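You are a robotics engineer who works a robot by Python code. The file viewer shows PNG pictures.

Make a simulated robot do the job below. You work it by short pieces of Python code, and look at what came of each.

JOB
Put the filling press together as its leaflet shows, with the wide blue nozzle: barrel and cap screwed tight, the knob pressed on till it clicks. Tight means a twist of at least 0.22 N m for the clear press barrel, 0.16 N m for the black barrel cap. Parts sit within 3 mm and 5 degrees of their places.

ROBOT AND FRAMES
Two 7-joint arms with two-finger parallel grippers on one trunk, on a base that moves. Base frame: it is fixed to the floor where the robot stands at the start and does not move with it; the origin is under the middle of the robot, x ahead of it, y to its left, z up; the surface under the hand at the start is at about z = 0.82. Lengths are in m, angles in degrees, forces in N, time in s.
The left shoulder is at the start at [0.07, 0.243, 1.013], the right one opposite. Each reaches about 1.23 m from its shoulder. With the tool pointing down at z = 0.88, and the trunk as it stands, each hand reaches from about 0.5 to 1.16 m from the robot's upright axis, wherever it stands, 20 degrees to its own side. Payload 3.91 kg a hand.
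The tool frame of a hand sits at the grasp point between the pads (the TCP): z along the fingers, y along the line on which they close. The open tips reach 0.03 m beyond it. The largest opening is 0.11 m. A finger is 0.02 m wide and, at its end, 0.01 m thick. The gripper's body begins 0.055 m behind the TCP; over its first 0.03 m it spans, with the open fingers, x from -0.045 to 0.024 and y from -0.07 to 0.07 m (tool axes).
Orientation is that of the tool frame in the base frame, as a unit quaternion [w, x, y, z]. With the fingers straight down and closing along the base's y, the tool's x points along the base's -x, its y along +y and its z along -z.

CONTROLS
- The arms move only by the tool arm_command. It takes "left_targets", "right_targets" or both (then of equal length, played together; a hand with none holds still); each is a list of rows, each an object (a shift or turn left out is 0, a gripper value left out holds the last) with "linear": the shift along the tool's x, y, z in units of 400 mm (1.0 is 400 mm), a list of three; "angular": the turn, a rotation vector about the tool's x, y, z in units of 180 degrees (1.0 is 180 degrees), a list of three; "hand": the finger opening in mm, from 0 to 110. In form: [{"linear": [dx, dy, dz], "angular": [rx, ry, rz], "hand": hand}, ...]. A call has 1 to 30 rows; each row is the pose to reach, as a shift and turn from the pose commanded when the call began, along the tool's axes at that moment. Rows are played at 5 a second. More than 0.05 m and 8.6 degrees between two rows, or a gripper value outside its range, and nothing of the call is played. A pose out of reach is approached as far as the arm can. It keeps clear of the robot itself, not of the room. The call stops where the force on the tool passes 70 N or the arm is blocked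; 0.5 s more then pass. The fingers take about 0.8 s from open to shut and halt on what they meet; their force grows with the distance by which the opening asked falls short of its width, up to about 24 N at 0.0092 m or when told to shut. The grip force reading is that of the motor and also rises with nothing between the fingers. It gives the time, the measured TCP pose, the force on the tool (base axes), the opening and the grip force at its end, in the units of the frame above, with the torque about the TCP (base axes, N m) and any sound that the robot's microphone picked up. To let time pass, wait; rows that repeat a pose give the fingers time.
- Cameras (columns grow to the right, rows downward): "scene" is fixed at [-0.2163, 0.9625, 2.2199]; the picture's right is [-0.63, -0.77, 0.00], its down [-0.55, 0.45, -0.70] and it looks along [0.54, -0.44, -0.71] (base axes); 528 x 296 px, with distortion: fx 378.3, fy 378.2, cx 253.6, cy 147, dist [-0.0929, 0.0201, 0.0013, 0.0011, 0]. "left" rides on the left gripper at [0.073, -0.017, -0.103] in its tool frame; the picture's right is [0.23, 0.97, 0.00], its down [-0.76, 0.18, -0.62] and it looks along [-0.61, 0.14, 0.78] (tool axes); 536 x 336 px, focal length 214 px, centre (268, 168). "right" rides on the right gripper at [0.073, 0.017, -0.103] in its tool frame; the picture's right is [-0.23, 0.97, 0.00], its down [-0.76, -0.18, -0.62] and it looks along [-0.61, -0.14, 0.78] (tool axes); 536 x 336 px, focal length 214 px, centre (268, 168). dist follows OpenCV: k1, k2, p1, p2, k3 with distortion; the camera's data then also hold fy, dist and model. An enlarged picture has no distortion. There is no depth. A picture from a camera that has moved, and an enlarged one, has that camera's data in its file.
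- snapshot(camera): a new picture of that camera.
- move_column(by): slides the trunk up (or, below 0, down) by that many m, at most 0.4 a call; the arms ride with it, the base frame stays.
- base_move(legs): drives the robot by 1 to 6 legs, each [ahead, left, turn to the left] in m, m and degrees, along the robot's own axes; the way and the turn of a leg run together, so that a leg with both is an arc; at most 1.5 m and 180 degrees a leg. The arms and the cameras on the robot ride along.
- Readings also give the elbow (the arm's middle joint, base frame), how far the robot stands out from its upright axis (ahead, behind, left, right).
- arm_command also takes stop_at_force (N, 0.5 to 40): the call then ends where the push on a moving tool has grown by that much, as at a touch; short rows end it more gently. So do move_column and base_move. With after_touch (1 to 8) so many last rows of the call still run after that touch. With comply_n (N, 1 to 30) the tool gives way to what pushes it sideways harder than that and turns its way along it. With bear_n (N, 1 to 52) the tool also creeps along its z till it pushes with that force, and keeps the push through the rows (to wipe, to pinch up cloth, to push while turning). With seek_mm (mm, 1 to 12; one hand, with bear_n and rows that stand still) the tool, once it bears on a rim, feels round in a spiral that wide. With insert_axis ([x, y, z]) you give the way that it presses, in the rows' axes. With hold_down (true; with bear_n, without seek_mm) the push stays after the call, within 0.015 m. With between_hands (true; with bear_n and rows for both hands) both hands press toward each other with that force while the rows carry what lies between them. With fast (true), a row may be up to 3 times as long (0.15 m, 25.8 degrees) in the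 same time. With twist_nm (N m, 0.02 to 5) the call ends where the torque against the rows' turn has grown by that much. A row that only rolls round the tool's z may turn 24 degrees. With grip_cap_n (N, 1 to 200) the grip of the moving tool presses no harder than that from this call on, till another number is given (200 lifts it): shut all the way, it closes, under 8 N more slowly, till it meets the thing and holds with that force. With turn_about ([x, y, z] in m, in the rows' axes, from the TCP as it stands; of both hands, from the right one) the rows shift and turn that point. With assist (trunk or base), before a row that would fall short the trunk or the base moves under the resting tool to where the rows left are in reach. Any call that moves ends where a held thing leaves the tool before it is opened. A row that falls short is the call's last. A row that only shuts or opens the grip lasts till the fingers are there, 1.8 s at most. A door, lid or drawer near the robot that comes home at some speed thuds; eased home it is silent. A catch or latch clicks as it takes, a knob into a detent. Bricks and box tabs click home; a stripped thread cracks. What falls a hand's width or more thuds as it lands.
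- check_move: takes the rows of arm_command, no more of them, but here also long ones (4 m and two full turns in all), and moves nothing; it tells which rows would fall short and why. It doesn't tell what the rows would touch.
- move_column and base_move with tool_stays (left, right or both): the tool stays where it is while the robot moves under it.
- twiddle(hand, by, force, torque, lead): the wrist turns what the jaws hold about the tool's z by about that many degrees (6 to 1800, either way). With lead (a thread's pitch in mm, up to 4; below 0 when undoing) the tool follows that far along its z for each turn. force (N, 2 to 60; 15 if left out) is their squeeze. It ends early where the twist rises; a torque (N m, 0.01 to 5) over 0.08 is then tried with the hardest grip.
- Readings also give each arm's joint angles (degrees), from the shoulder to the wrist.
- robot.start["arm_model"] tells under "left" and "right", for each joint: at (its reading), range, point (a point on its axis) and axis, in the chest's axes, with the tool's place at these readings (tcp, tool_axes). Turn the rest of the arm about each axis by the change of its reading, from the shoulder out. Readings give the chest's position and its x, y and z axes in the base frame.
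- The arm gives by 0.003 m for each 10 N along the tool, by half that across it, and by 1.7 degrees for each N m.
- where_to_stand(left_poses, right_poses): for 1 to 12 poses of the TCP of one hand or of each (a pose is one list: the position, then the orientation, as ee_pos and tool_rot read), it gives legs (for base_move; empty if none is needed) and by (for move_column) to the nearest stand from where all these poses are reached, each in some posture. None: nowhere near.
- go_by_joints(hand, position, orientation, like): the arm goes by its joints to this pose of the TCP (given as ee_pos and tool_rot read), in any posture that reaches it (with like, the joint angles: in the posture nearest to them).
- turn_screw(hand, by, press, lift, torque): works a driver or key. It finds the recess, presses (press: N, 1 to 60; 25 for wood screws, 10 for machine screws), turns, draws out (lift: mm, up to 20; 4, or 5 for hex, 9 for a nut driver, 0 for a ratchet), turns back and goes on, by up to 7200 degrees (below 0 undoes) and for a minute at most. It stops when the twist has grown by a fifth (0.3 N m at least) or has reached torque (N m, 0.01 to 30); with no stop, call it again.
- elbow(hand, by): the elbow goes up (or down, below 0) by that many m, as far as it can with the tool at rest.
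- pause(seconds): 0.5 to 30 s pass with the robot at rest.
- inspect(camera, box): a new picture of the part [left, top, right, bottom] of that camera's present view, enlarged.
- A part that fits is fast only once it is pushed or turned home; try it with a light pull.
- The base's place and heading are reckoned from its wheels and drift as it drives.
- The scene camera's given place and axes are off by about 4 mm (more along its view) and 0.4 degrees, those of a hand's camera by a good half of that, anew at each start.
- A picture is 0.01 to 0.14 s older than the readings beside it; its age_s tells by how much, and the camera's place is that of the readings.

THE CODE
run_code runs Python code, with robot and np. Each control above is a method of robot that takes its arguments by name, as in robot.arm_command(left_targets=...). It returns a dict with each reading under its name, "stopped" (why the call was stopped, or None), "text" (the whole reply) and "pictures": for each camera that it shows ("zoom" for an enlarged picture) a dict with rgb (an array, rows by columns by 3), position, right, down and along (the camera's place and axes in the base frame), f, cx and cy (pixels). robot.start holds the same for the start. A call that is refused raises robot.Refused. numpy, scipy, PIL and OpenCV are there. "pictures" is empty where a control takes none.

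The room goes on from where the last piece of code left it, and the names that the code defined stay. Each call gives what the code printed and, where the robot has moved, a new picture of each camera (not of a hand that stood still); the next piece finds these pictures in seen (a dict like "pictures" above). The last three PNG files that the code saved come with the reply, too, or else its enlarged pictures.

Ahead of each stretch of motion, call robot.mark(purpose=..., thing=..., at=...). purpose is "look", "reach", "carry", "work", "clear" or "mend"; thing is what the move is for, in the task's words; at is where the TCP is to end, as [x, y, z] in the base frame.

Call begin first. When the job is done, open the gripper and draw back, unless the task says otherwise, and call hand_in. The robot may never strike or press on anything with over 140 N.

Request:
begin()

```text
The code runs in /workdir/runs/start0.
time_s: 0.0
left_ee_pos: [0.672, 0.5155, 1.1425]
left_tool_rot: [0.0, 0.0, 1.0, -0.001]
left_ft_force: [-0.1, -0.3, -0.3]
left_wrist_torque: [-0.01, -0.01, 0.0]
left_width: 0.1099
left_gripper_force: 0.1
left_joint angles: [-14.9, 126.0, 24.3, 99.6, 124.9, -89.1, 22.0]
left_elbow: [0.1878, 0.6706, 1.3238]
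right_ee_pos: [0.6351, -0.0795, 1.1422]
right_tool_rot: [0.001, -0.001, 1.0, 0.0]
right_ft_force: [-0.3, -0.4, -0.1]
right_wrist_torque: [0.01, 0.04, -0.05]
right_width: 0.1101
right_gripper_force: 0.2
right_joint angles: [100.4, 34.3, -65.2, 109.4, -70.5, 115.2, -98.6]
right_elbow: [0.5235, -0.5185, 1.1153]
trunk travel left (down, up): [-0.458, 0.482]
robot x, y, heading: [-0.0018, 0.0005, 0.2]
stands out: [0.724, 0.27, 0.771, 0.608]
chest position: [0.0088, 0.0026, 1.0125]
chest axes: [[1.0, 0.0, -0.0083], [0.0, 1.0, -0.0022], [0.0083, 0.0022, 1.0]]
at 0 s; pictures: scene, right, left
```

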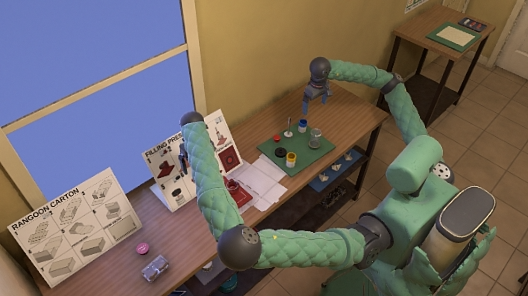

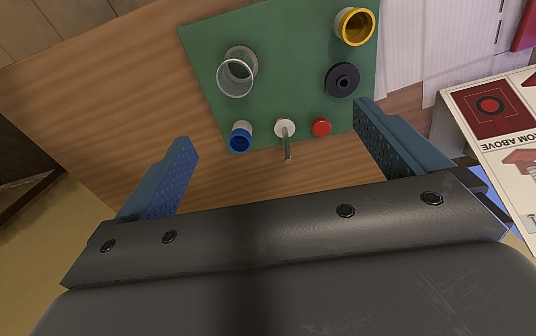

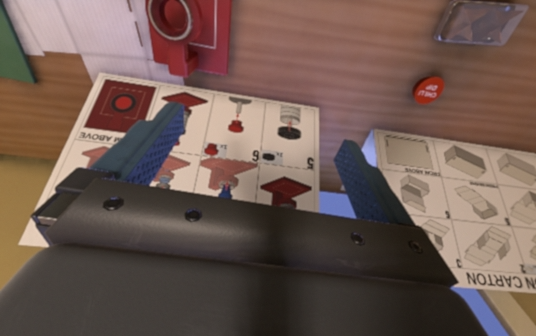

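```python
from PIL import Image
import cv2
def save(p,name,rot=False,scale=1):
    a=p['rgb'] if isinstance(p,dict) else p
    im=Image.fromarray(np.asarray(a).astype(np.uint8))
    if rot: im=im.rotate(180)
    if scale!=1: im=im.resize((int(im.width*scale),int(im.height*scale)),Image.LANCZOS)
    im.save(name)
print(robot.start.keys())
print(robot.start['arm_model'])
z1=robot.inspect(camera='scene',box=[130,100,260,220]); print(z1['text'])
p=z1['pictures']['zoom']; print({k:(v if k!='rgb' else v.shape) for k,v in p.items()})
save(p,'a.png')
z2=robot.inspect(camera='scene',box=[245,105,345,185]); save(z2['pictures']['zoom'],'b.png')
z3=robot.inspect(camera='left',box=[50,60,330,230]); save(z3['pictures']['zoom'],'c.png',rot=True)
```

```text
dict_keys(['stopped', 'text', 'time_s', 'left_ee_pos', 'left_tool_rot', 'left_ft_force', 'left_wrist_torque', 'left_width', 'left_gripper_force', 'left_joint angles', 'left_elbow', 'right_ee_pos', 'right_tool_rot', 'right_ft_force', 'right_wrist_torque', 'right_width', 'right_gripper_force', 'right_joint angles', 'right_elbow', 'trunk travel left (down, up)', 'robot x, y, heading', 'stands out', 'chest position', 'chest axes', 'pictures', 'arm_model'])
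{'left': {'at': [-14.86, 126.04, 24.29, 99.63, 124.87, -89.13, 21.98], 'range': [[-66.0, 170.0], [-23.0, 147.0], [-147.0, 147.0], [2.0, 144.0], [-164.0, 164.0], [-115.0, 115.0], [-172.0, 172.0]], 'point': [[0.0616, 0.1537, 0.0016], [0.0616, 0.2403, 0.0018], [0.0853, 0.3713, 0.0945], [0.1765, 0.6679, 0.3144], [0.336, 0.6363, 0.3357], [0.6508, 0.5094, 0.3351], [0.6517, 0.5096, 0.2801]], 'axis': [[0.0, -1.0, -0.0022], [0.9686, 0.0006, -0.2484], [-0.1461, -0.8074, -0.5716], [0.2154, 0.538, -0.815], [-0.9275, 0.3738, 0.0016], [-0.3738, -0.9275, -0.0095], [-0.0161, -0.0038, 0.9999]], 'slides': [False, False, False, False, False, False, False], 'tcp': [0.6539, 0.5101, 0.1452], 'tool_axes': [[-0.9999, -0.0004, -0.0161], [-0.0005, 1.0, 0.0038], [0.0161, 0.0038, -0.9999]]}, 'right': {'at': [100.44, 34.29, -65.17, 109.39, -70.47, 115.18, -98.64], 'range': [[-66.0, 170.0], [-23.0, 147.0], [-147.0, 147.0], [2.0, 144.0], [-164.0, 164.0], [-115.0, 115.0], [-172.0, 172.0]], 'point': [[0.0616, -0.1581, 0.0009], [0.0616, -0.2447, 0.0007], [0.1932, -0.3362, 0.0259], [0.516, -0.5218, 0.1036], [0.5703, -0.3896, 0.1841], [0.6142, -0.0863, 0.3301], [0.615, -0.0861, 0.2751]], 'axis': [[0.0, -1.0, -0.0022], [0.1894, 0.0021, -0.9819], [0.8112, -0.5637, 0.1552], [-0.4042, -0.3487, 0.8456], [0.1293, 0.8934, 0.4302], [-0.9885, 0.1503, -0.0151], [0.0157, 0.0031, -0.9999]], 'slides': [False, False, False, False, False, False, False], 'tcp': [0.6171, -0.0857, 0.1402], 'tool_axes': [[-0.9999, 0.0001, -0.0157], [0.0001, 1.0, 0.0031], [0.0157, 0.0031, -0.9999]]}}
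2.44 times; it has an f, cx and cy of its own
{'position': array([-0.2163,  0.9625,  2.2199]), 'right': array([-0.6329, -0.7742,  0.    ]), 'down': array([-0.5518,  0.4511, -0.7015]), 'along': array([ 0.5431, -0.444 , -0.7127]), 'f': 921.8, 'cx': 408.9, 'cy': 116.0, 'age_s': 0.038, 'rgb': (296, 528, 3)}
at 0 s; pictures: a.png, b.png, c.png
```

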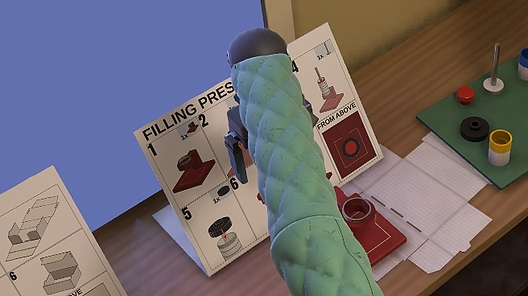

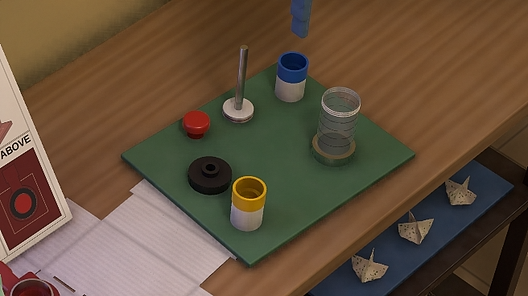

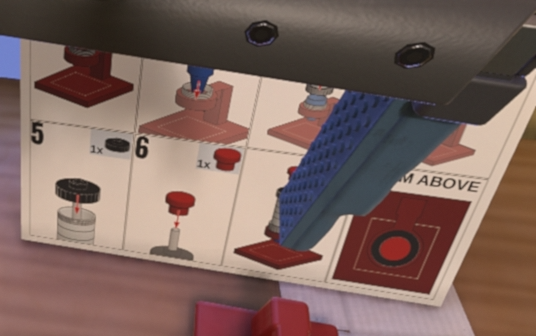

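```python
def zoom(cam,box,name,rot=False,scale=1.5):
    z=robot.inspect(camera=cam,box=box); p=z['pictures']['zoom']; save(p,name,rot,scale); return p
r1=zoom('right',[205,0,385,170],'a.png',scale=2)
r2=zoom('right',[430,60,536,260],'b.png',rot=True,scale=2)
l1=zoom('left',[120,0,260,90],'c.png',scale=2)
```

```text
at 0 s; pictures: a.png, b.png, c.png
```

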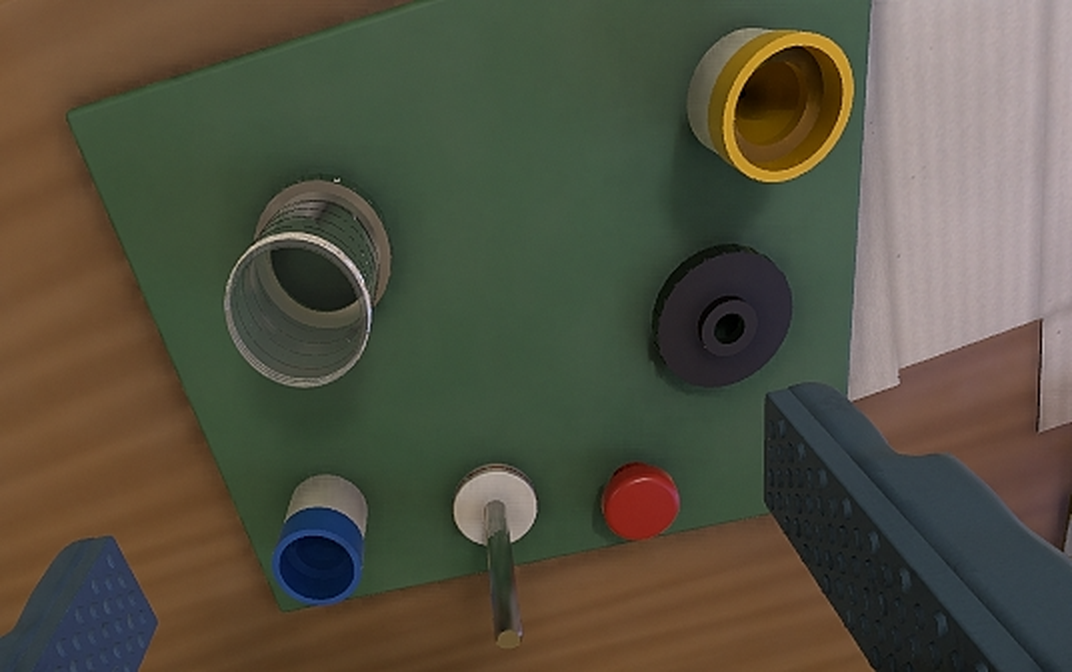

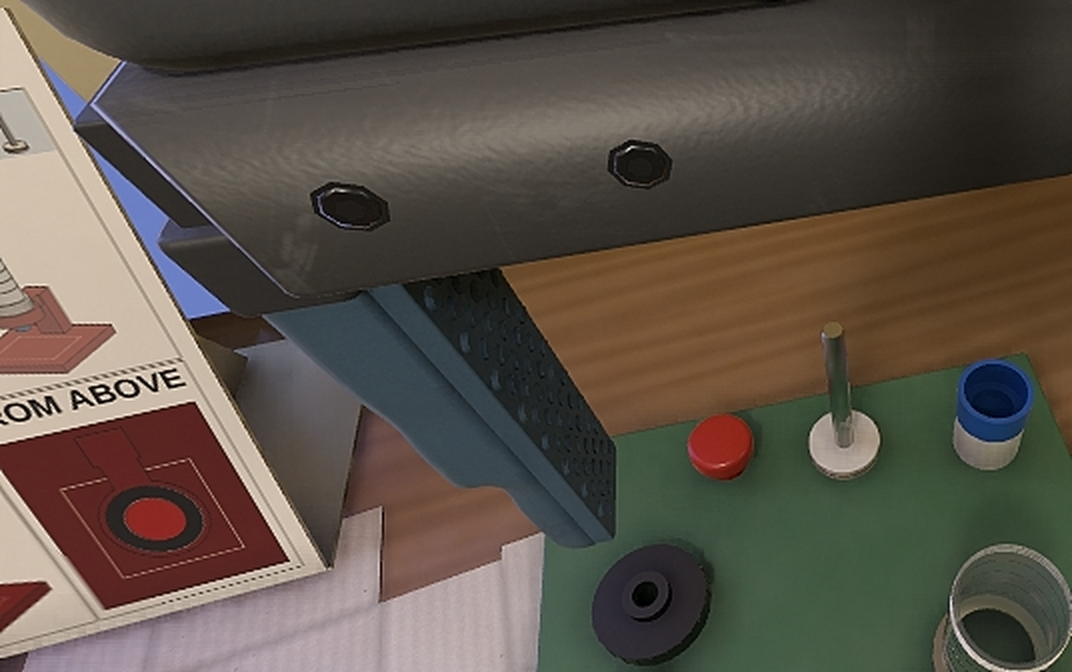

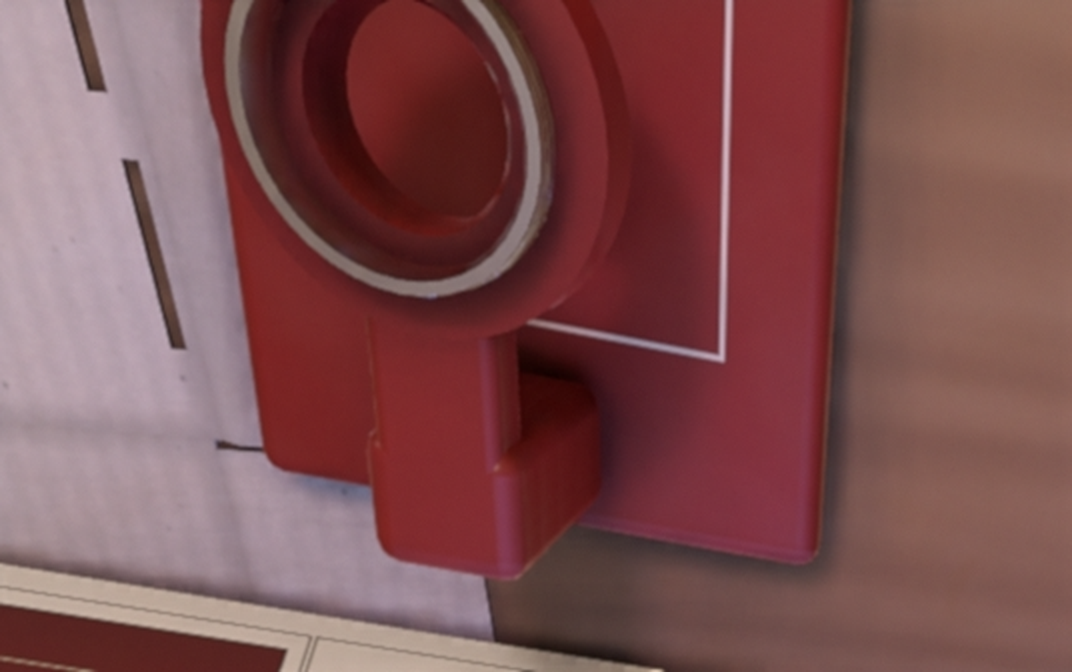

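```python
l2=zoom('left',[180,140,325,215],'a.png',rot=True,scale=2)
s1=zoom('scene',[140,125,200,215],'b.png',scale=2)
s2=zoom('scene',[200,165,270,215],'c.png',scale=2)
```

```text
at 0 s; pictures: a.png, b.png, c.png
```

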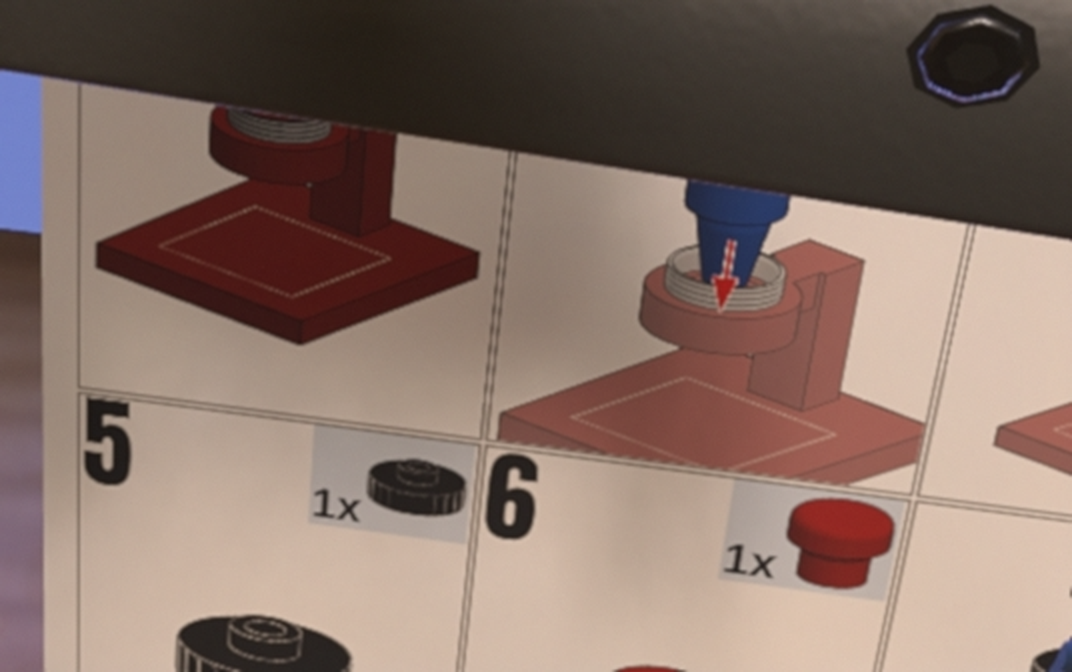

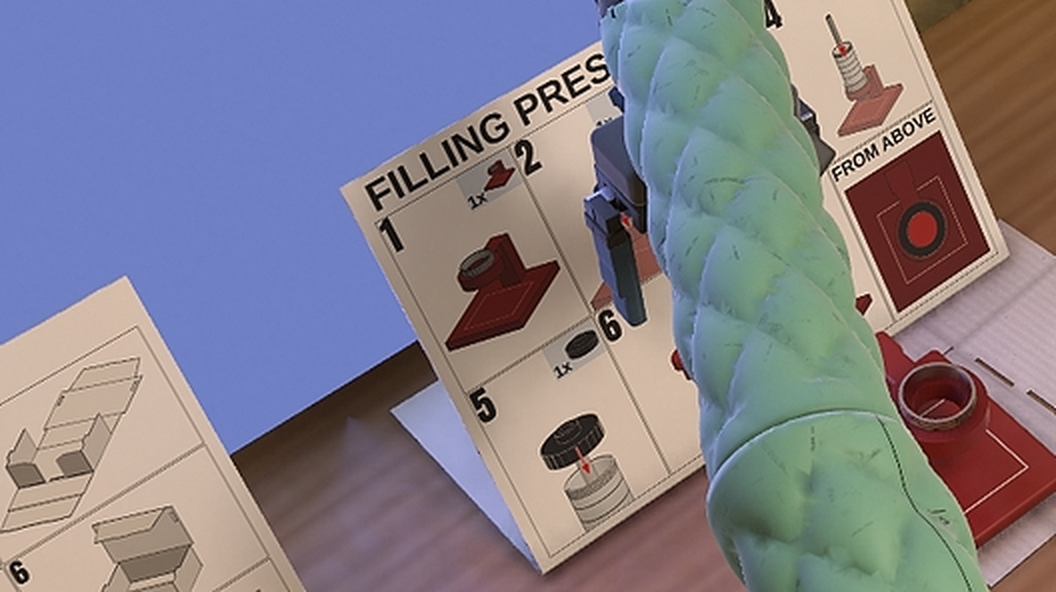

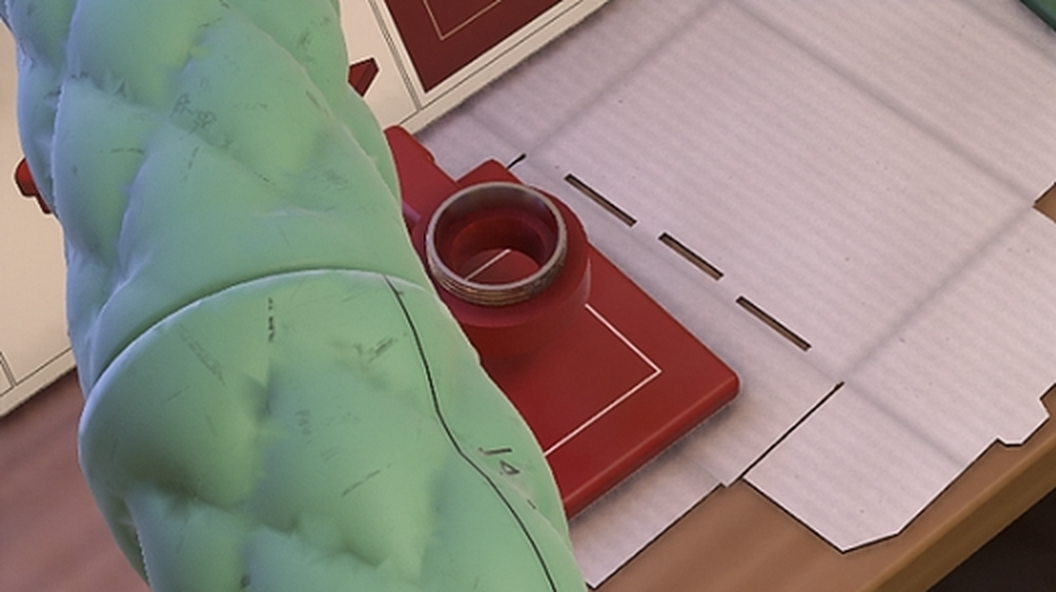

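```python
from scipy.spatial.transform import Rotation as Rot
from scipy.optimize import least_squares
np.set_printoptions(precision=4,suppress=True)
def ray(p,u,v):
    d=np.array(p['along'])+np.array(p['right'])*(u-p['cx'])/p['f']+np.array(p['down'])*(v-p['cy'])/p['f']
    return np.array(p['position']),d/np.linalg.norm(d)
def onz(p,u,v,z):
    o,d=ray(p,u,v); return o+d*(z-o[2])/d[2]
def proj(p,X):
    X=np.asarray(X)-np.array(p['position'])
    a=X@np.array(p['along'])
    return np.stack([p['cx']+p['f']*(X@np.array(p['right']))/a,p['cy']+p['f']*(X@np.array(p['down']))/a],-1)
def tri(*obs):
    A=np.zeros((3,3));b=np.zeros(3);R=[]
    for p,u,v in obs:
        o,d=ray(p,u,v);M=np.eye(3)-np.outer(d,d);A+=M;b+=M@o;R.append((o,M))
    X=np.linalg.solve(A,b)
    return X,[round(float(np.linalg.norm(M@(X-o))),4) for o,M in R]
sb=z2['pictures']['zoom']
for n,(a,b) in dict(blue=((293,60),(317,566)),barrel=((341,100),(299,309)),rod=((244.5,47),(509,639)),knob=((196,120),(641,506)),cap=((210,168),(730,327)),yellow=((249,188),(787,106)),disc=((238,108),(495,508))).items():
    print(n,tri((sb,*a),(r1,b[0]/2,b[1]/2)))
print('mat corner',tri((sb,415,154),(r1,68/2,112/2)))
print('ring',tri((s2,496/2,236/2),(l1,388/2,112/2)))
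print({k:v for k,v in robot.start['pictures']['right'].items() if k!='rgb'})
print({k:v for k,v in robot.start['pictures']['left'].items() if k!='rgb'})
s3=zoom('scene',[290,112,330,152],'a.png',scale=2)
s4=zoom('scene',[262,130,302,170],'b.png',scale=2)
s5=zoom('scene',[200,108,240,148],'c.png',scale=2)
```

```text
blue (array([ 0.746 , -0.1559,  0.9302]), [0.0037, 0.0037])
barrel (array([ 0.6307, -0.1233,  0.9602]), [0.0001, 0.0001])
rod (array([ 0.7679, -0.0788,  0.98  ]), [0.0044, 0.0044])
knob (array([ 0.7795, -0.008 ,  0.8782]), [0.0043, 0.0043])
cap (array([0.7028, 0.0358, 0.8747]), [0.0029, 0.0029])
yellow (array([0.6202, 0.0455, 0.911 ]), [0.0025, 0.0025])
disc (array([ 0.7686, -0.0775,  0.8687]), [0.0034, 0.0034])
mat corner (array([ 0.5638, -0.2129,  0.8528]), [0.0035, 0.0035])
ring (array([0.6405, 0.3863, 0.9378]), [0.0041, 0.0041])
{'position': array([ 0.5616, -0.0636,  1.2454]), 'right': array([ 0.2273,  0.9738, -0.0017]), 'down': array([ 0.7618, -0.1768,  0.6232]), 'along': array([ 0.6066, -0.1429, -0.782 ]), 'f': 214.3, 'cx': 268.0, 'cy': 168.0, 'age_s': 0.032}
{'position': array([0.5993, 0.4985, 1.2458]), 'right': array([-0.2278,  0.9737, -0.0001]), 'down': array([0.7618, 0.1783, 0.6227]), 'along': array([ 0.6064,  0.1419, -0.7824]), 'f': 214.3, 'cx': 268.0, 'cy': 168.0, 'age_s': 0.033}
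at 0 s; pictures: a.png, b.png, c.png
```

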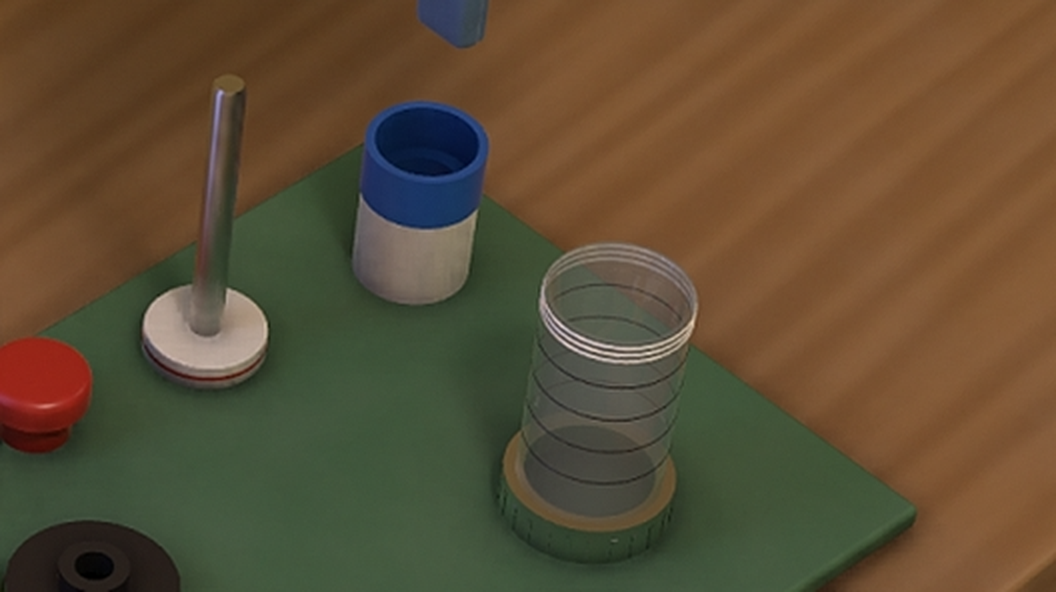

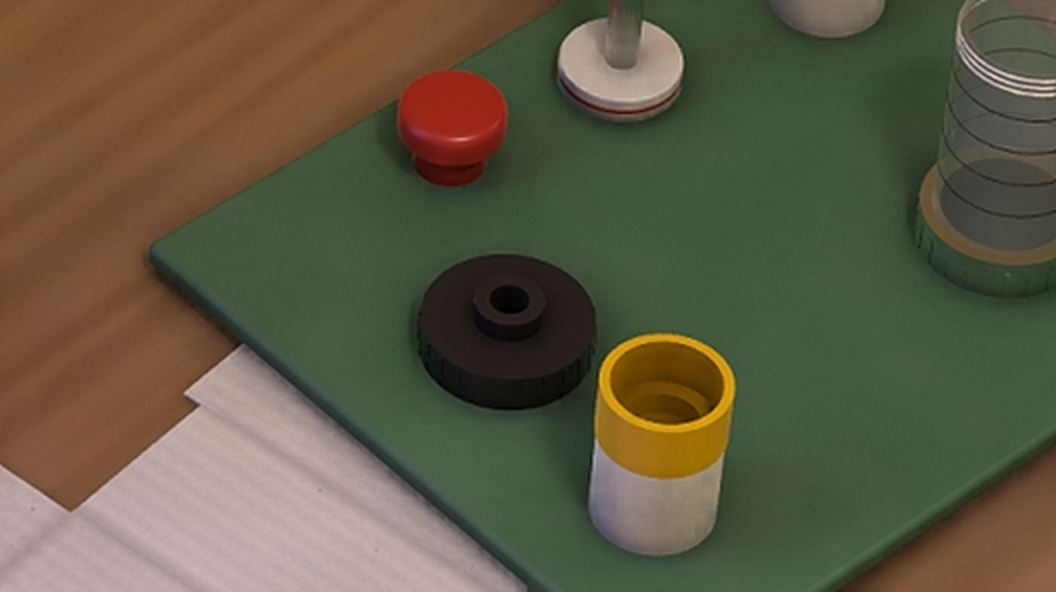

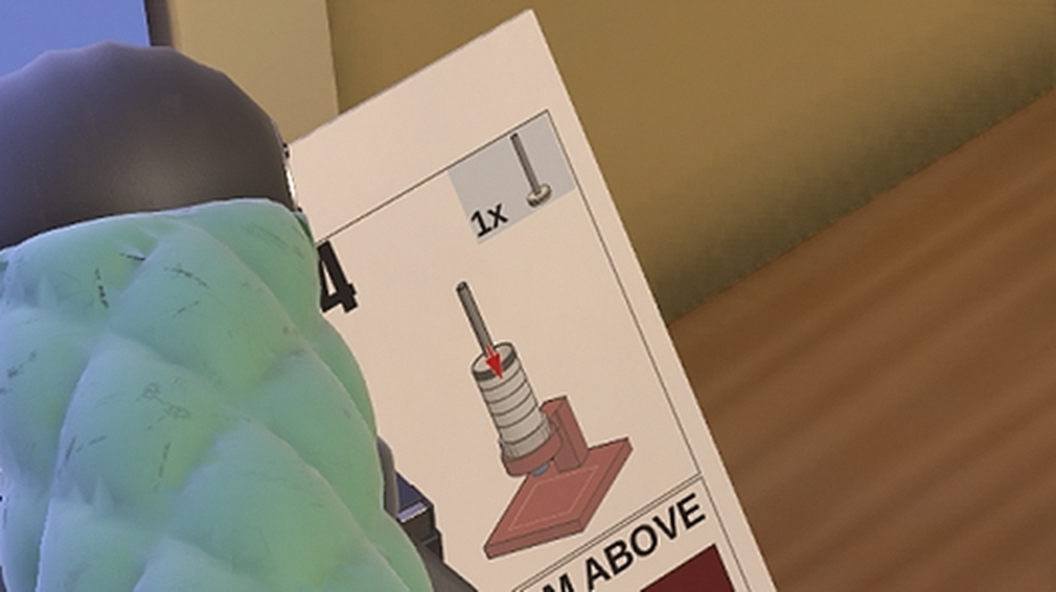

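```python
R0=robot.start['pictures']['right'];L0=robot.start['pictures']['left']
ra=zoom('right',[205,105,295,161],'a.png',scale=2)
rb=zoom('right',[195,42,285,98],'b.png',scale=2)
rc=zoom('right',[262,110,352,166],'c.png',scale=2)
rd=zoom('right',[297,52,387,108],'d.png',scale=2)
re_=zoom('right',[312,0,402,56],'e.png',scale=2)
save(ra,'a.png',scale=2);save(rb,'b.png',scale=2);save(rc,'c.png',scale=2)
print('mat corner',onz(r1,34,56,0.826),onz(s3,915/2,512/2,0.826))
print('paper corner',onz(r1,899/2,384/2,0.821),onz(s4,185/2,394/2,0.821))
print('stand corner',onz(l1,270/2,465/2,0.832),onz(s2,494/2,160/2,0.832))
print('stand corners',onz(l1,815/2,560/2,0.832),onz(s2,738/2,377/2,0.832))
print('slot end',onz(l1,177/2,348/2,0.821),onz(s2,568/2,177/2,0.821))
print('leaflet bottom',onz(L0,101,73,0.822),onz(L0,319,108,0.822))
print('leaflet2 bottom',onz(L0,373,129,0.822),onz(L0,535,152,0.822))
print('chili',onz(L0,430,91,0.85),'box',onz(L0,437,40,0.84),onz(L0,525,5,0.84))
```

```text
mat corner [ 0.5663 -0.22    0.826 ] [ 0.5772 -0.2397  0.826 ]
paper corner [0.768  0.1319 0.821 ] [0.7799 0.114  0.821 ]
stand corner [0.7327 0.3229 0.832 ] [0.7432 0.311  0.832 ]
stand corners [0.7247 0.4513 0.832 ] [0.5964 0.3034 0.832 ]
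slot end [0.7149 0.2994 0.821 ] [0.7246 0.2879 0.821 ]
leaflet bottom [0.778  0.2198 0.822 ] [0.7494 0.6419 0.822 ]
leaflet2 bottom [0.7678 0.776  0.822 ] [0.7351 1.1844 0.822 ]
chili [0.6624 0.8187 0.85  ] box [0.5894 0.7809 0.84  ] [0.5198 0.8778 0.84  ]
at 0 s; pictures: a.png, b.png, c.png
```

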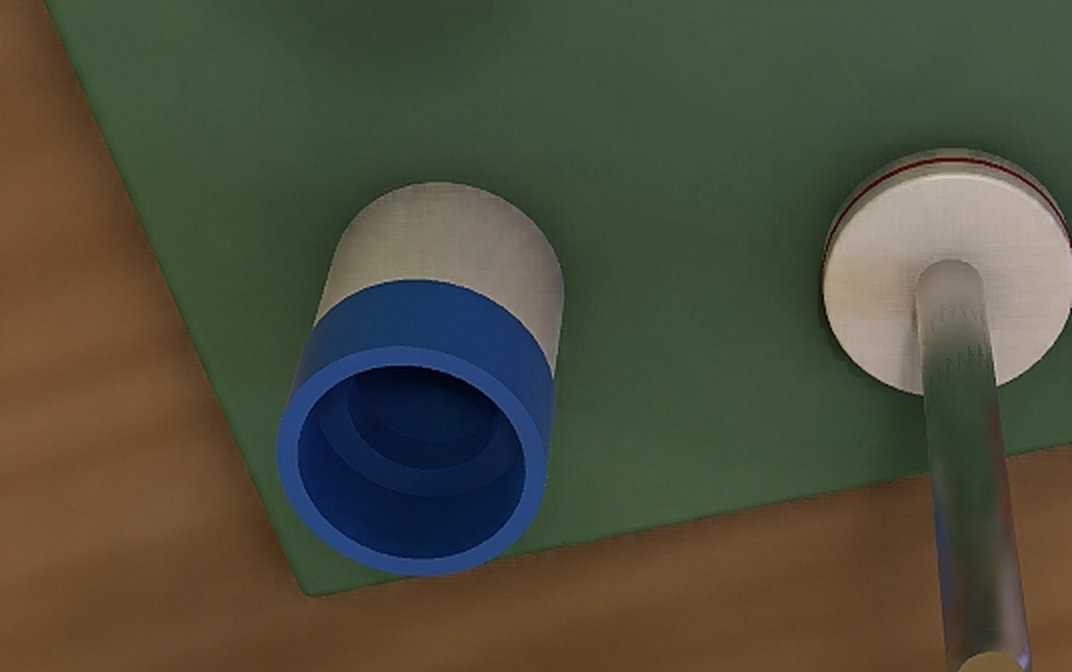

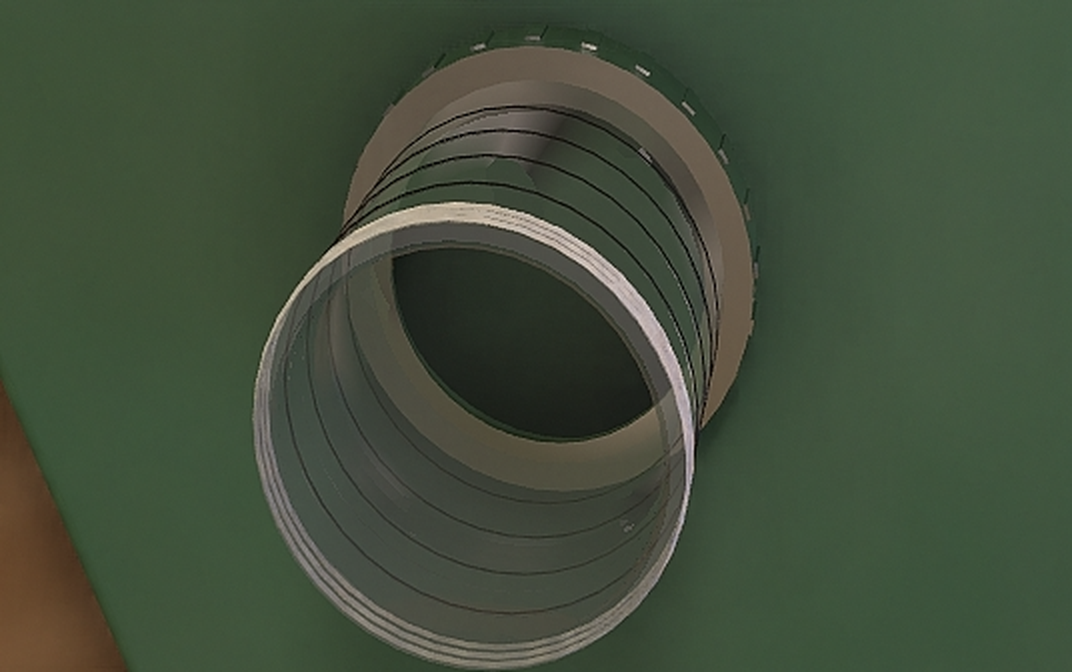

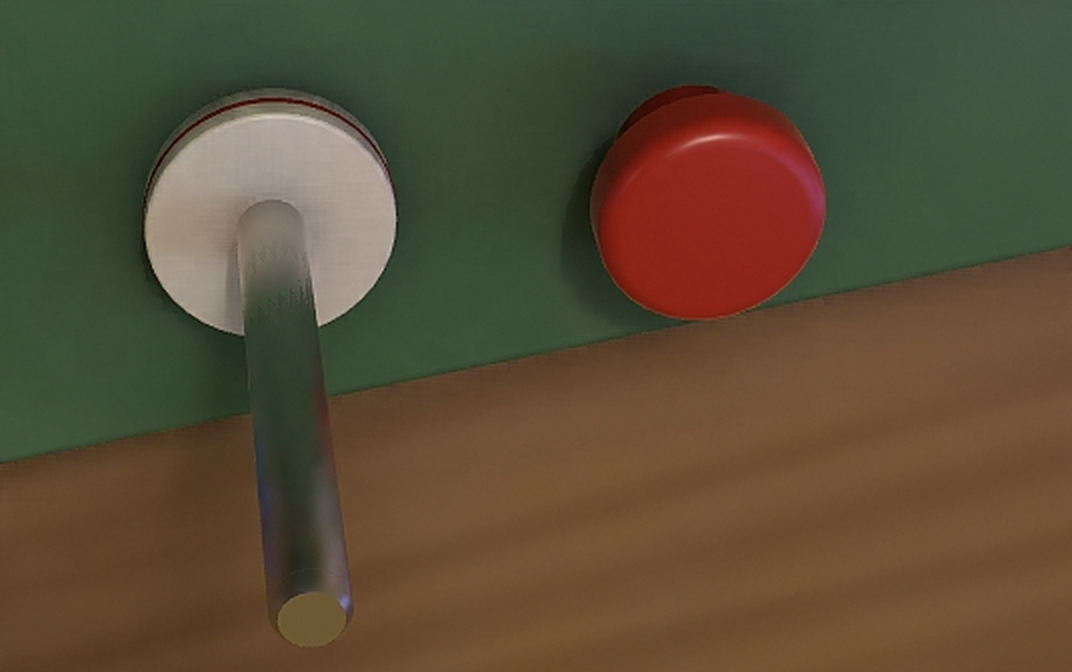

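```python
def circ(p,pts,z,sc=2):
    P=np.array([onz(p,u/sc,v/sc,z)[:2] for u,v in pts])
    A=np.c_[2*P,np.ones(len(P))];s=np.linalg.lstsq(A,(P**2).sum(1),rcond=None)[0]
    r=np.sqrt(s[2]+s[0]**2+s[1]**2)
    return np.array([s[0],s[1],z,r])
print('holder base',circ(ra,[(335,252),(380,197),(440,181),(500,198),(548,243),(564,295)],0.826))
for z in (0.86,0.865,0.87): print('blue low',circ(ra,[(315,325),(360,289),(415,279),(480,294),(530,333),(553,375)],z))
for z in (0.88,0.885,0.89,0.895): print('blue top',circ(ra,[(277,450),(310,378),(400,346),(490,375),(547,468),(510,547),(425,576),(330,546)],z))
for z in (0.84,0.845): print('barrel collar',circ(rb,[(345,215),(390,112),(460,60),(540,46),(640,78),(720,165),(753,280),(735,375)],z))
for z in (0.92,0.925,0.93): print('barrel top',circ(rb,[(254,410),(290,300),(370,226),(470,212),(600,272),(690,440),(650,590),(500,667),(350,612)],z))
for z in (0.836,): print('disc',circ(rc,[(145,228),(180,148),(270,113),(360,143),(396,220),(365,298),(200,320)],z))
for z in (0.95,0.96,0.97): print('rod',circ(rc,[(277,620),(312,591),(347,618),(312,647)],z))
for z in (0.89,0.90,0.91,0.92): print('ring',circ(l1,[(224,60),(245,160),(320,255),(430,297),(510,262),(545,170),(530,80),(485,5)],z),circ(s2,[(427,235),(450,195),(500,183),(545,197),(567,235),(545,275),(497,290),(450,276)],z))
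```

```text
holder base [ 0.7683 -0.1697  0.826   0.0213]
blue low [ 0.7706 -0.171   0.86    0.0226]
blue low [ 0.7679 -0.1696  0.865   0.0223]
blue low [ 0.7652 -0.1682  0.87    0.0221]
blue top [ 0.772  -0.1717  0.88    0.0226]
blue top [ 0.7691 -0.1702  0.885   0.0223]
blue top [ 0.7662 -0.1687  0.89    0.022 ]
blue top [ 0.7634 -0.1672  0.895   0.0217]
barrel collar [ 0.6414 -0.1314  0.84    0.0301]
barrel collar [ 0.6404 -0.1306  0.845   0.0297]
barrel top [ 0.6422 -0.1329  0.92    0.0267]
barrel top [ 0.641  -0.1318  0.925   0.0263]
barrel top [ 0.6398 -0.1307  0.93    0.0259]
disc [ 0.7836 -0.0795  0.836   0.0225]
rod [ 0.7853 -0.0806  0.95    0.0051]
rod [ 0.7777 -0.08    0.96    0.0049]
rod [ 0.7701 -0.0794  0.97    0.0047]
ring [0.649  0.3735 0.89   0.0279] [0.6726 0.3599 0.89   0.0264]
ring [0.6476 0.377  0.9    0.0272] [0.6659 0.3644 0.9    0.0262]
ring [0.6462 0.3805 0.91   0.0264] [0.6592 0.3689 0.91   0.026 ]
ring [0.6448 0.384  0.92   0.0256] [0.6525 0.3735 0.92   0.0259]
at 0 s; pictures: none, as the robot has not moved
```

```python
ST=robot.start
def q2R(q): return Rot.from_quat([q[1],q[2],q[3],q[0]])
def pose(st,h): return np.array(st[h+'_ee_pos'],float),q2R(st[h+'_tool_rot'])
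for p in (ra,rb,rc,rd,re_,r1): p['st']=ST; p['cam']='right'
l1['st']=ST; l1['cam']='left'
def zoom(cam,box,name=None,rot=False,scale=2):
    z=robot.inspect(camera=cam,box=[int(round(b)) for b in box]); p=z['pictures']['zoom']; p['st']=ST; p['cam']=cam
    if name: save(p,name,rot,scale)
    return p
f0a=zoom('right',[130,125,220,181],'a.png')
f0b=zoom('right',[330,88,420,144],'b.png')
save(rd,'c.png',scale=2)
print(ST['right_ee_pos'],ST['right_tool_rot'],ST['right_width'])
print({k:v for k,v in f0a.items() if k not in('rgb','st')})
print(repr(f0a['right'].tolist()))
for z in (0.89,0.895,0.9): print(circ(l1,[(302,75),(322,12),(330,163),(400,226),(450,233)],z),circ(s2,[(452,250),(470,224),(502,214),(535,227),(547,252)],z))
```

```text
[0.6351, -0.0795, 1.1422] [0.001, -0.001, 1.0, 0.0] 0.1101
{'position': array([ 0.5616, -0.0636,  1.2454]), 'right': array([ 0.2273,  0.9738, -0.0017]), 'down': array([ 0.7618, -0.1768,  0.6232]), 'along': array([ 0.6066, -0.1429, -0.782 ]), 'f': 1276.4, 'cx': 821.9, 'cy': 257.3, 'age_s': 0.032, 'cam': 'right'}
[0.2273, 0.9738, -0.0017]
[0.6468 0.3778 0.89   0.0186] [0.6657 0.3638 0.89   0.018 ]
[0.6462 0.3795 0.895  0.0183] [0.6624 0.366  0.895  0.0179]
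[0.6455 0.3812 0.9    0.018 ] [0.6591 0.3683 0.9    0.0179]
at 0 s; pictures: a.png, b.png, c.png
```

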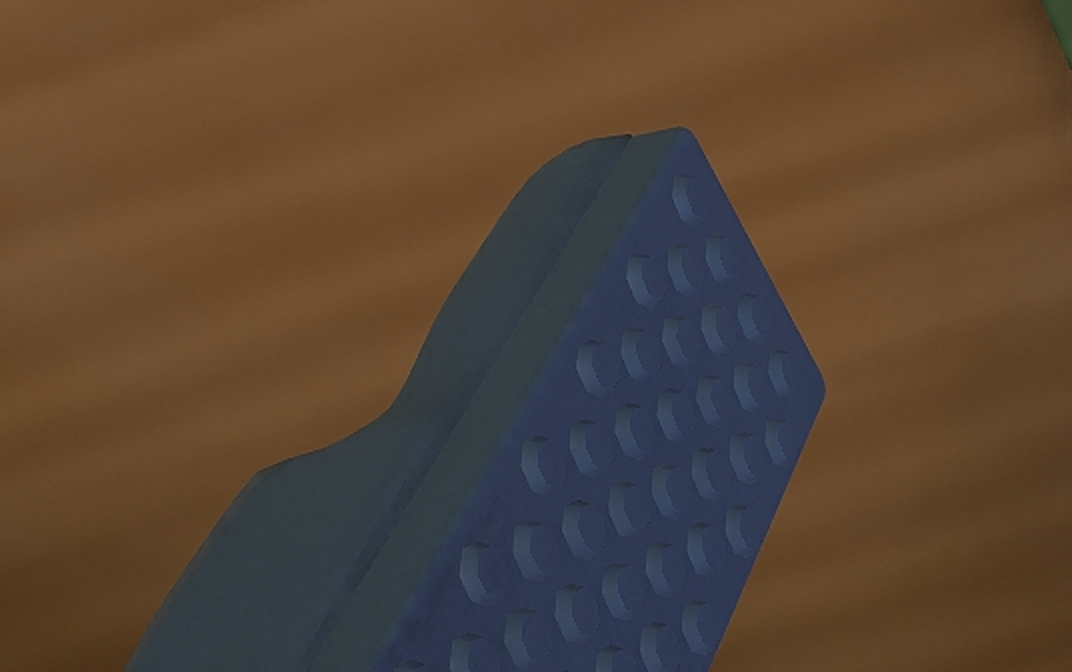

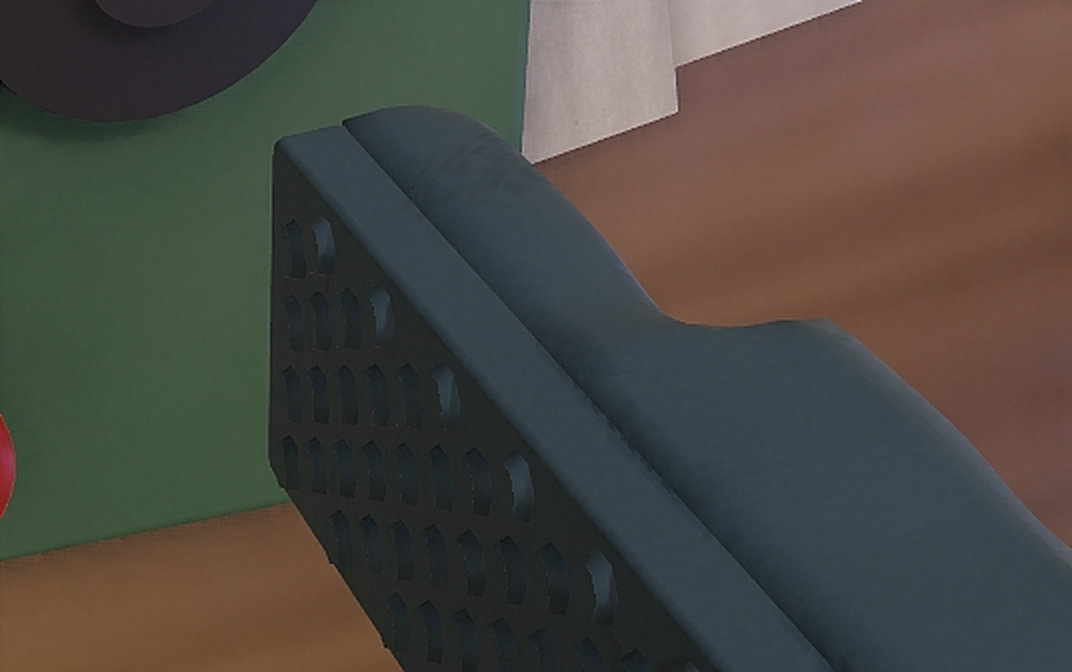

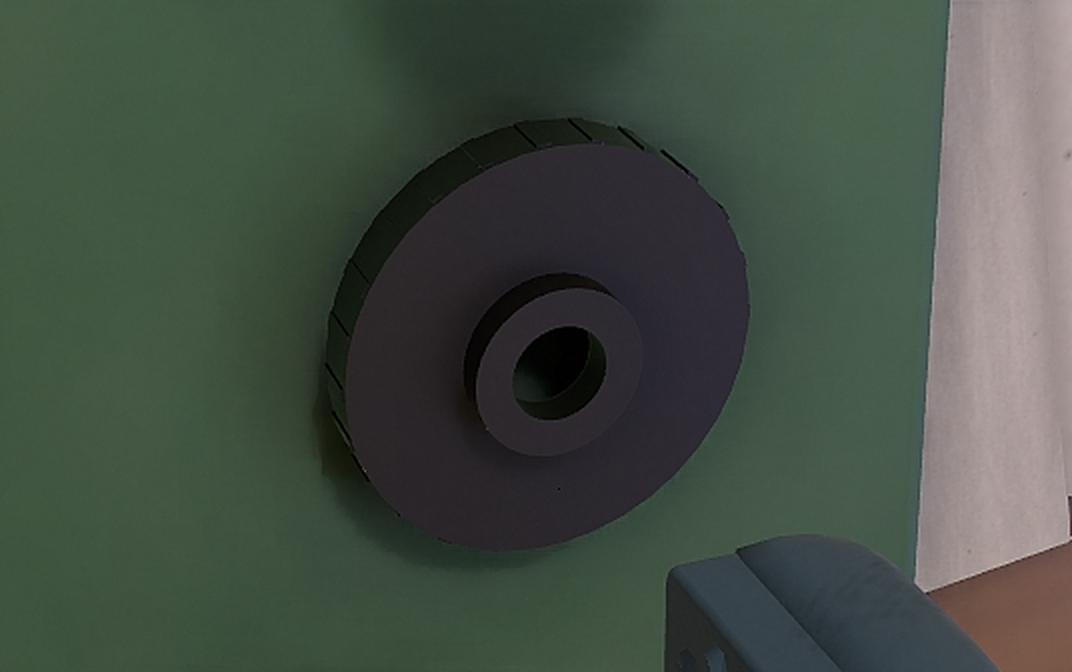

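```python
def totool(p):
    P,R=pose(p['st'],p['cam']);q=dict(p)
    q['position']=R.inv().apply(np.array(p['position'])-P)
    for k in('right','down','along'): q[k]=R.inv().apply(np.array(p[k]))
    return q
t=totool(f0a);print([t[k] for k in('position','right','down','along')])
for p,uv in((f0a,(689,126)),(f0a,(827,388)),(f0b,(273,141)),(f0b,(268,468))): print(onz(totool(p),uv[0]/2,uv[1]/2,0.03))
DOWN=Rot.from_quat([0,1,0,0])
def ori(yaw=0,tilt=0):
    # tilt leans the fingers toward the camera side
    return Rot.from_euler('z',yaw,degrees=True)*DOWN*Rot.from_euler('y',tilt,degrees=True)
CMD={h:pose(ST,h) for h in('left','right')}
def rows(h,poses,base=None):
    P0,Rr=base or CMD[h];out=[]
    for P,R,w in poses:
        r={'linear':(Rr.inv().apply(np.array(P)-P0)/0.4).tolist(),'angular':((Rr.inv()*R).as_rotvec()/np.pi).tolist()}
        if w is not None: r['hand']=float(w)
        out.append(r)
    return out
print(ori(93,55).as_matrix())
def chk(h,poses): print(robot.check_move(**{h+'_targets':rows(h,poses)})['text'])
chk('left',[([0.62,0.52,0.98],ori(93,55),60),([0.62,0.4535,0.858],ori(93,55),60)])
chk('right',[([0.768,-0.17,0.907],ori(0),60),([0.646,0.381,0.95],ori(0),60),([0.641,-0.131,0.92],ori(40),60),([0.646,0.381,1.0],ori(40),60),([0.646,0.381,1.17],ori(0),60)])
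```

```text
[array([ 0.0733,  0.016 , -0.1033]), array([-0.2292,  0.9733,  0.0022]), array([-0.7627, -0.1783, -0.6217]), array([-0.6047, -0.1441,  0.7832])]
[ 0.012  -0.0571  0.03  ]
[-0.0077 -0.0572  0.03  ]
[0.0119 0.0566 0.03  ]
[-0.0079  0.0565  0.03  ]
[[ 0.03   -0.9986  0.0429]
 [-0.5728 -0.0523 -0.818 ]
 [ 0.8192  0.     -0.5736]]
every row is in reach
every row is in reach
at 0 s; pictures: scene
```

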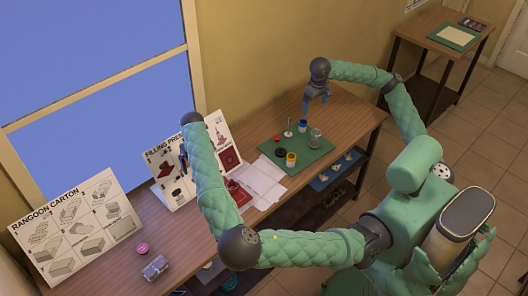

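```python
from scipy.spatial.transform import Slerp
def curve(pts,blend=0.04):
    pts=[np.array(p,float) for p in pts];out=[pts[0]]
    for i in range(1,len(pts)-1):
        a,b,c=pts[i-1],pts[i],pts[i+1];la=np.linalg.norm(b-a);lc=np.linalg.norm(c-b)
        bl=blend[i-1] if hasattr(blend,'__len__') else blend
        s=b+(a-b)/la*min(bl,la*(0.95 if i==1 else 0.5));e=b+(c-b)/lc*min(bl,lc*(0.95 if i==len(pts)-2 else 0.5))
        for t in np.linspace(0,1,20): out.append((1-t)**2*s+2*t*(1-t)*b+t*t*e)
    out.append(pts[-1]);out=np.array(out)
    s=np.r_[0,np.cumsum(np.linalg.norm(np.diff(out,axis=0),axis=1))]
    return out,s
def prof(n):
    v=np.minimum(np.minimum((np.arange(n)+0.7)/2.5,(n-np.arange(n)-0.4)/3.0),1);u=np.cumsum(v);return u/u[-1]
def plan(h,pts,R1=None,w=None,blend=0.04,step=0.046,n=None,rspan=(0,1),wspan=(0,1)):
    P0,Ra=CMD[h];R1=Ra if R1 is None else R1
    C,s=curve([P0]+list(pts),blend);rv=(Ra.inv()*R1).as_rotvec();ang=np.degrees(np.linalg.norm(rv))
    fr=lambda u,sp:np.clip((u-sp[0])/(sp[1]-sp[0]),0,1)
    if n is None:
        n=1
        while True:
            u=np.r_[0,prof(n)]
            if np.diff(u).max()*s[-1]<=step and np.diff(fr(u,rspan)).max()*ang<=8.3: break
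            n+=1
    w0=ST[h+'_width']*1000;out=[]
    for u in prof(n):
        P=np.array([np.interp(u*s[-1],s,C[:,k]) for k in range(3)])
        out.append((P,Ra*Rot.from_rotvec(rv*fr(u,rspan)),None if w is None else float(np.clip(w0+(w-w0)*fr(u,wspan),0,110))))
    return out
LOG=[]
def show(h):
    P,R=pose(ST,h);Pc,Rc=CMD[h]
    print(h,'pos',P,'err mm',np.round((P-Pc)*1000,1),'rot err',np.round(np.degrees((R*Rc.inv()).as_rotvec()),2),'F',ST[h+'_ft_force'],'T',ST[h+'_wrist_torque'],'w',ST[h+'_width'],'g',ST[h+'_gripper_force'],'q',ST[h+'_joint angles'])
def run(left=None,right=None,**kw):
    global ST
    a={}
    if left: a['left_targets']=rows('left',left)
    if right: a['right_targets']=rows('right',right)
    r=robot.arm_command(**a,**kw);ST={**ST,**r};LOG.append(r)
    for h,pl in(('left',left),('right',right)):
        if pl:
            CMD[h]=(np.array(pl[-1][0],float),pl[-1][1]);show(h)
    print('t',r['time_s'],'stopped:',r['stopped'],{k:v for k,v in r.items() if k not in robot.start})
    return r
robot.mark(purpose='reach',thing='wide blue nozzle',at=[0.770,-0.170,0.965])
pl=plan('left',[[0.62,0.54,1.0]],ori(93,55),w=60)
pr=plan('right',[[0.770,-0.170,1.01],[0.770,-0.170,0.965]],ori(0),w=66,n=len(pl))
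print(len(pl))
r=run(left=pl,right=pr);print(r['text'])
```

```text
16
left pos [0.6198 0.5401 1.0039] err mm [-0.2  0.1  3.9] rot err [ 0.06 -0.09 -0.03] F [0.0, -0.1, -0.6] T [-0.01, -0.02, -0.01] w 0.06 g 0.1 q [-4.8, 96.4, 11.0, 103.2, 150.3, -78.3, 103.4]
right pos [ 0.7693 -0.1727  0.9669] err mm [-0.7 -2.7  1.9] rot err [-0.34  0.    0.11] F [0.4, -0.4, 0.1] T [-0.04, 0.02, 0.0] w 0.0648 g 0.0 q [100.2, 43.1, -87.2, 102.4, -81.0, 97.7, -120.0]
t 4.6 stopped: None {"left joints allow a turn about the tool's z of": [280.0, -80.0], "right joints allow a turn about the tool's z of": [290.0, -50.0]}
time_s: 4.6
left_ee_pos: [0.6198, 0.5401, 1.0039]
left_tool_rot: [0.317, 0.643, -0.611, 0.335]
left_ft_force: [0.0, -0.1, -0.6]
left_wrist_torque: [-0.01, -0.02, -0.01]
left_width: 0.06
left_gripper_force: 0.1
left_joint angles: [-4.8, 96.4, 11.0, 103.2, 150.3, -78.3, 103.4]
left_elbow: [0.1093, 0.7798, 1.0757]
right_ee_pos: [0.7693, -0.1727, 0.9669]
right_tool_rot: [0.0, -0.001, 1.0, -0.003]
right_ft_force: [0.4, -0.4, 0.1]
right_wrist_torque: [-0.04, 0.02, 0.0]
right_width: 0.0648
right_gripper_force: 0.0
right_joint angles: [100.2, 43.1, -87.2, 102.4, -81.0, 97.7, -120.0]
right_elbow: [0.4818, -0.5839, 1.0869]
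left joints allow a turn about the tool's z of: [280.0, -80.0]
right joints allow a turn about the tool's z of: [290.0, -50.0]
trunk travel left (down, up): [-0.458, 0.482]
robot x, y, heading: [-0.0018, 0.0005, 0.2]
stands out: [0.828, 0.27, 0.86, 0.665]
chest position: [0.0087, 0.0026, 1.0117]
chest axes: [[1.0, 0.0, -0.0077], [0.0, 1.0, -0.0026], [0.0077, 0.0026, 1.0]]
at 5 s; pictures: scene, right, left
```

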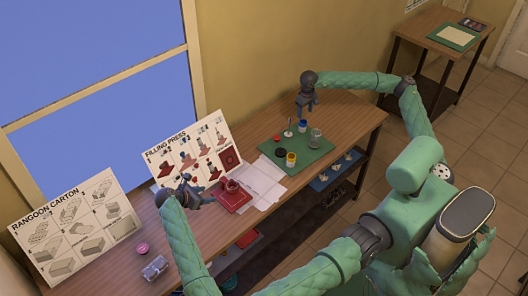

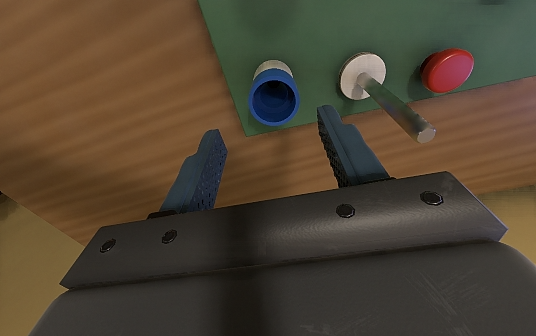

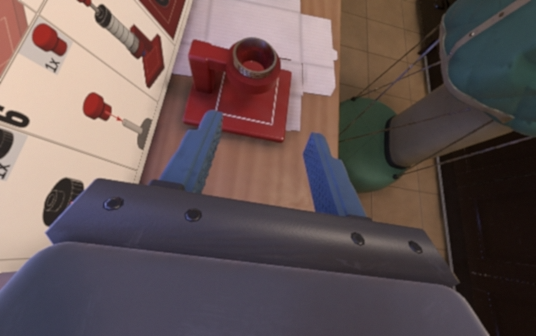

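```python
def sync():
    for h in('left','right'): CMD[h]=pose(ST,h)
sync()
s6=zoom('scene',[140,108,246,190],'a.png',scale=2.5)
r2a=zoom('right',[215,56,331,129],'b.png')
l3=zoom('left',[205,30,301,90],'c.png')
r2b=zoom('right',[305,48,455,146],'d.png')
r2c=zoom('right',[400,42,490,98],'e.png')
f1a=zoom('right',[165,120,255,176],'f.png')
f1b=zoom('right',[290,96,380,152],'g.png')
save(s6,'a.png',scale=2.5);save(r2a,'b.png',scale=2);save(l3,'c.png',scale=2)
t=totool(f1a);print([t[k] for k in('position','right','down','along')])
t=totool(l3);print([t[k] for k in('position','right','down','along')])
```

```text
[array([ 0.0732,  0.0171, -0.1026]), array([-0.2285,  0.9736, -0.0016]), array([-0.7615, -0.1799, -0.6227]), array([-0.6065, -0.141 ,  0.7825])]
[array([ 0.0724, -0.0161, -0.102 ]), array([0.2254, 0.9742, 0.0003]), array([-0.7618,  0.1765, -0.6233]), array([-0.6074,  0.1402,  0.782 ])]
at 5 s; pictures: a.png, b.png, c.png
```

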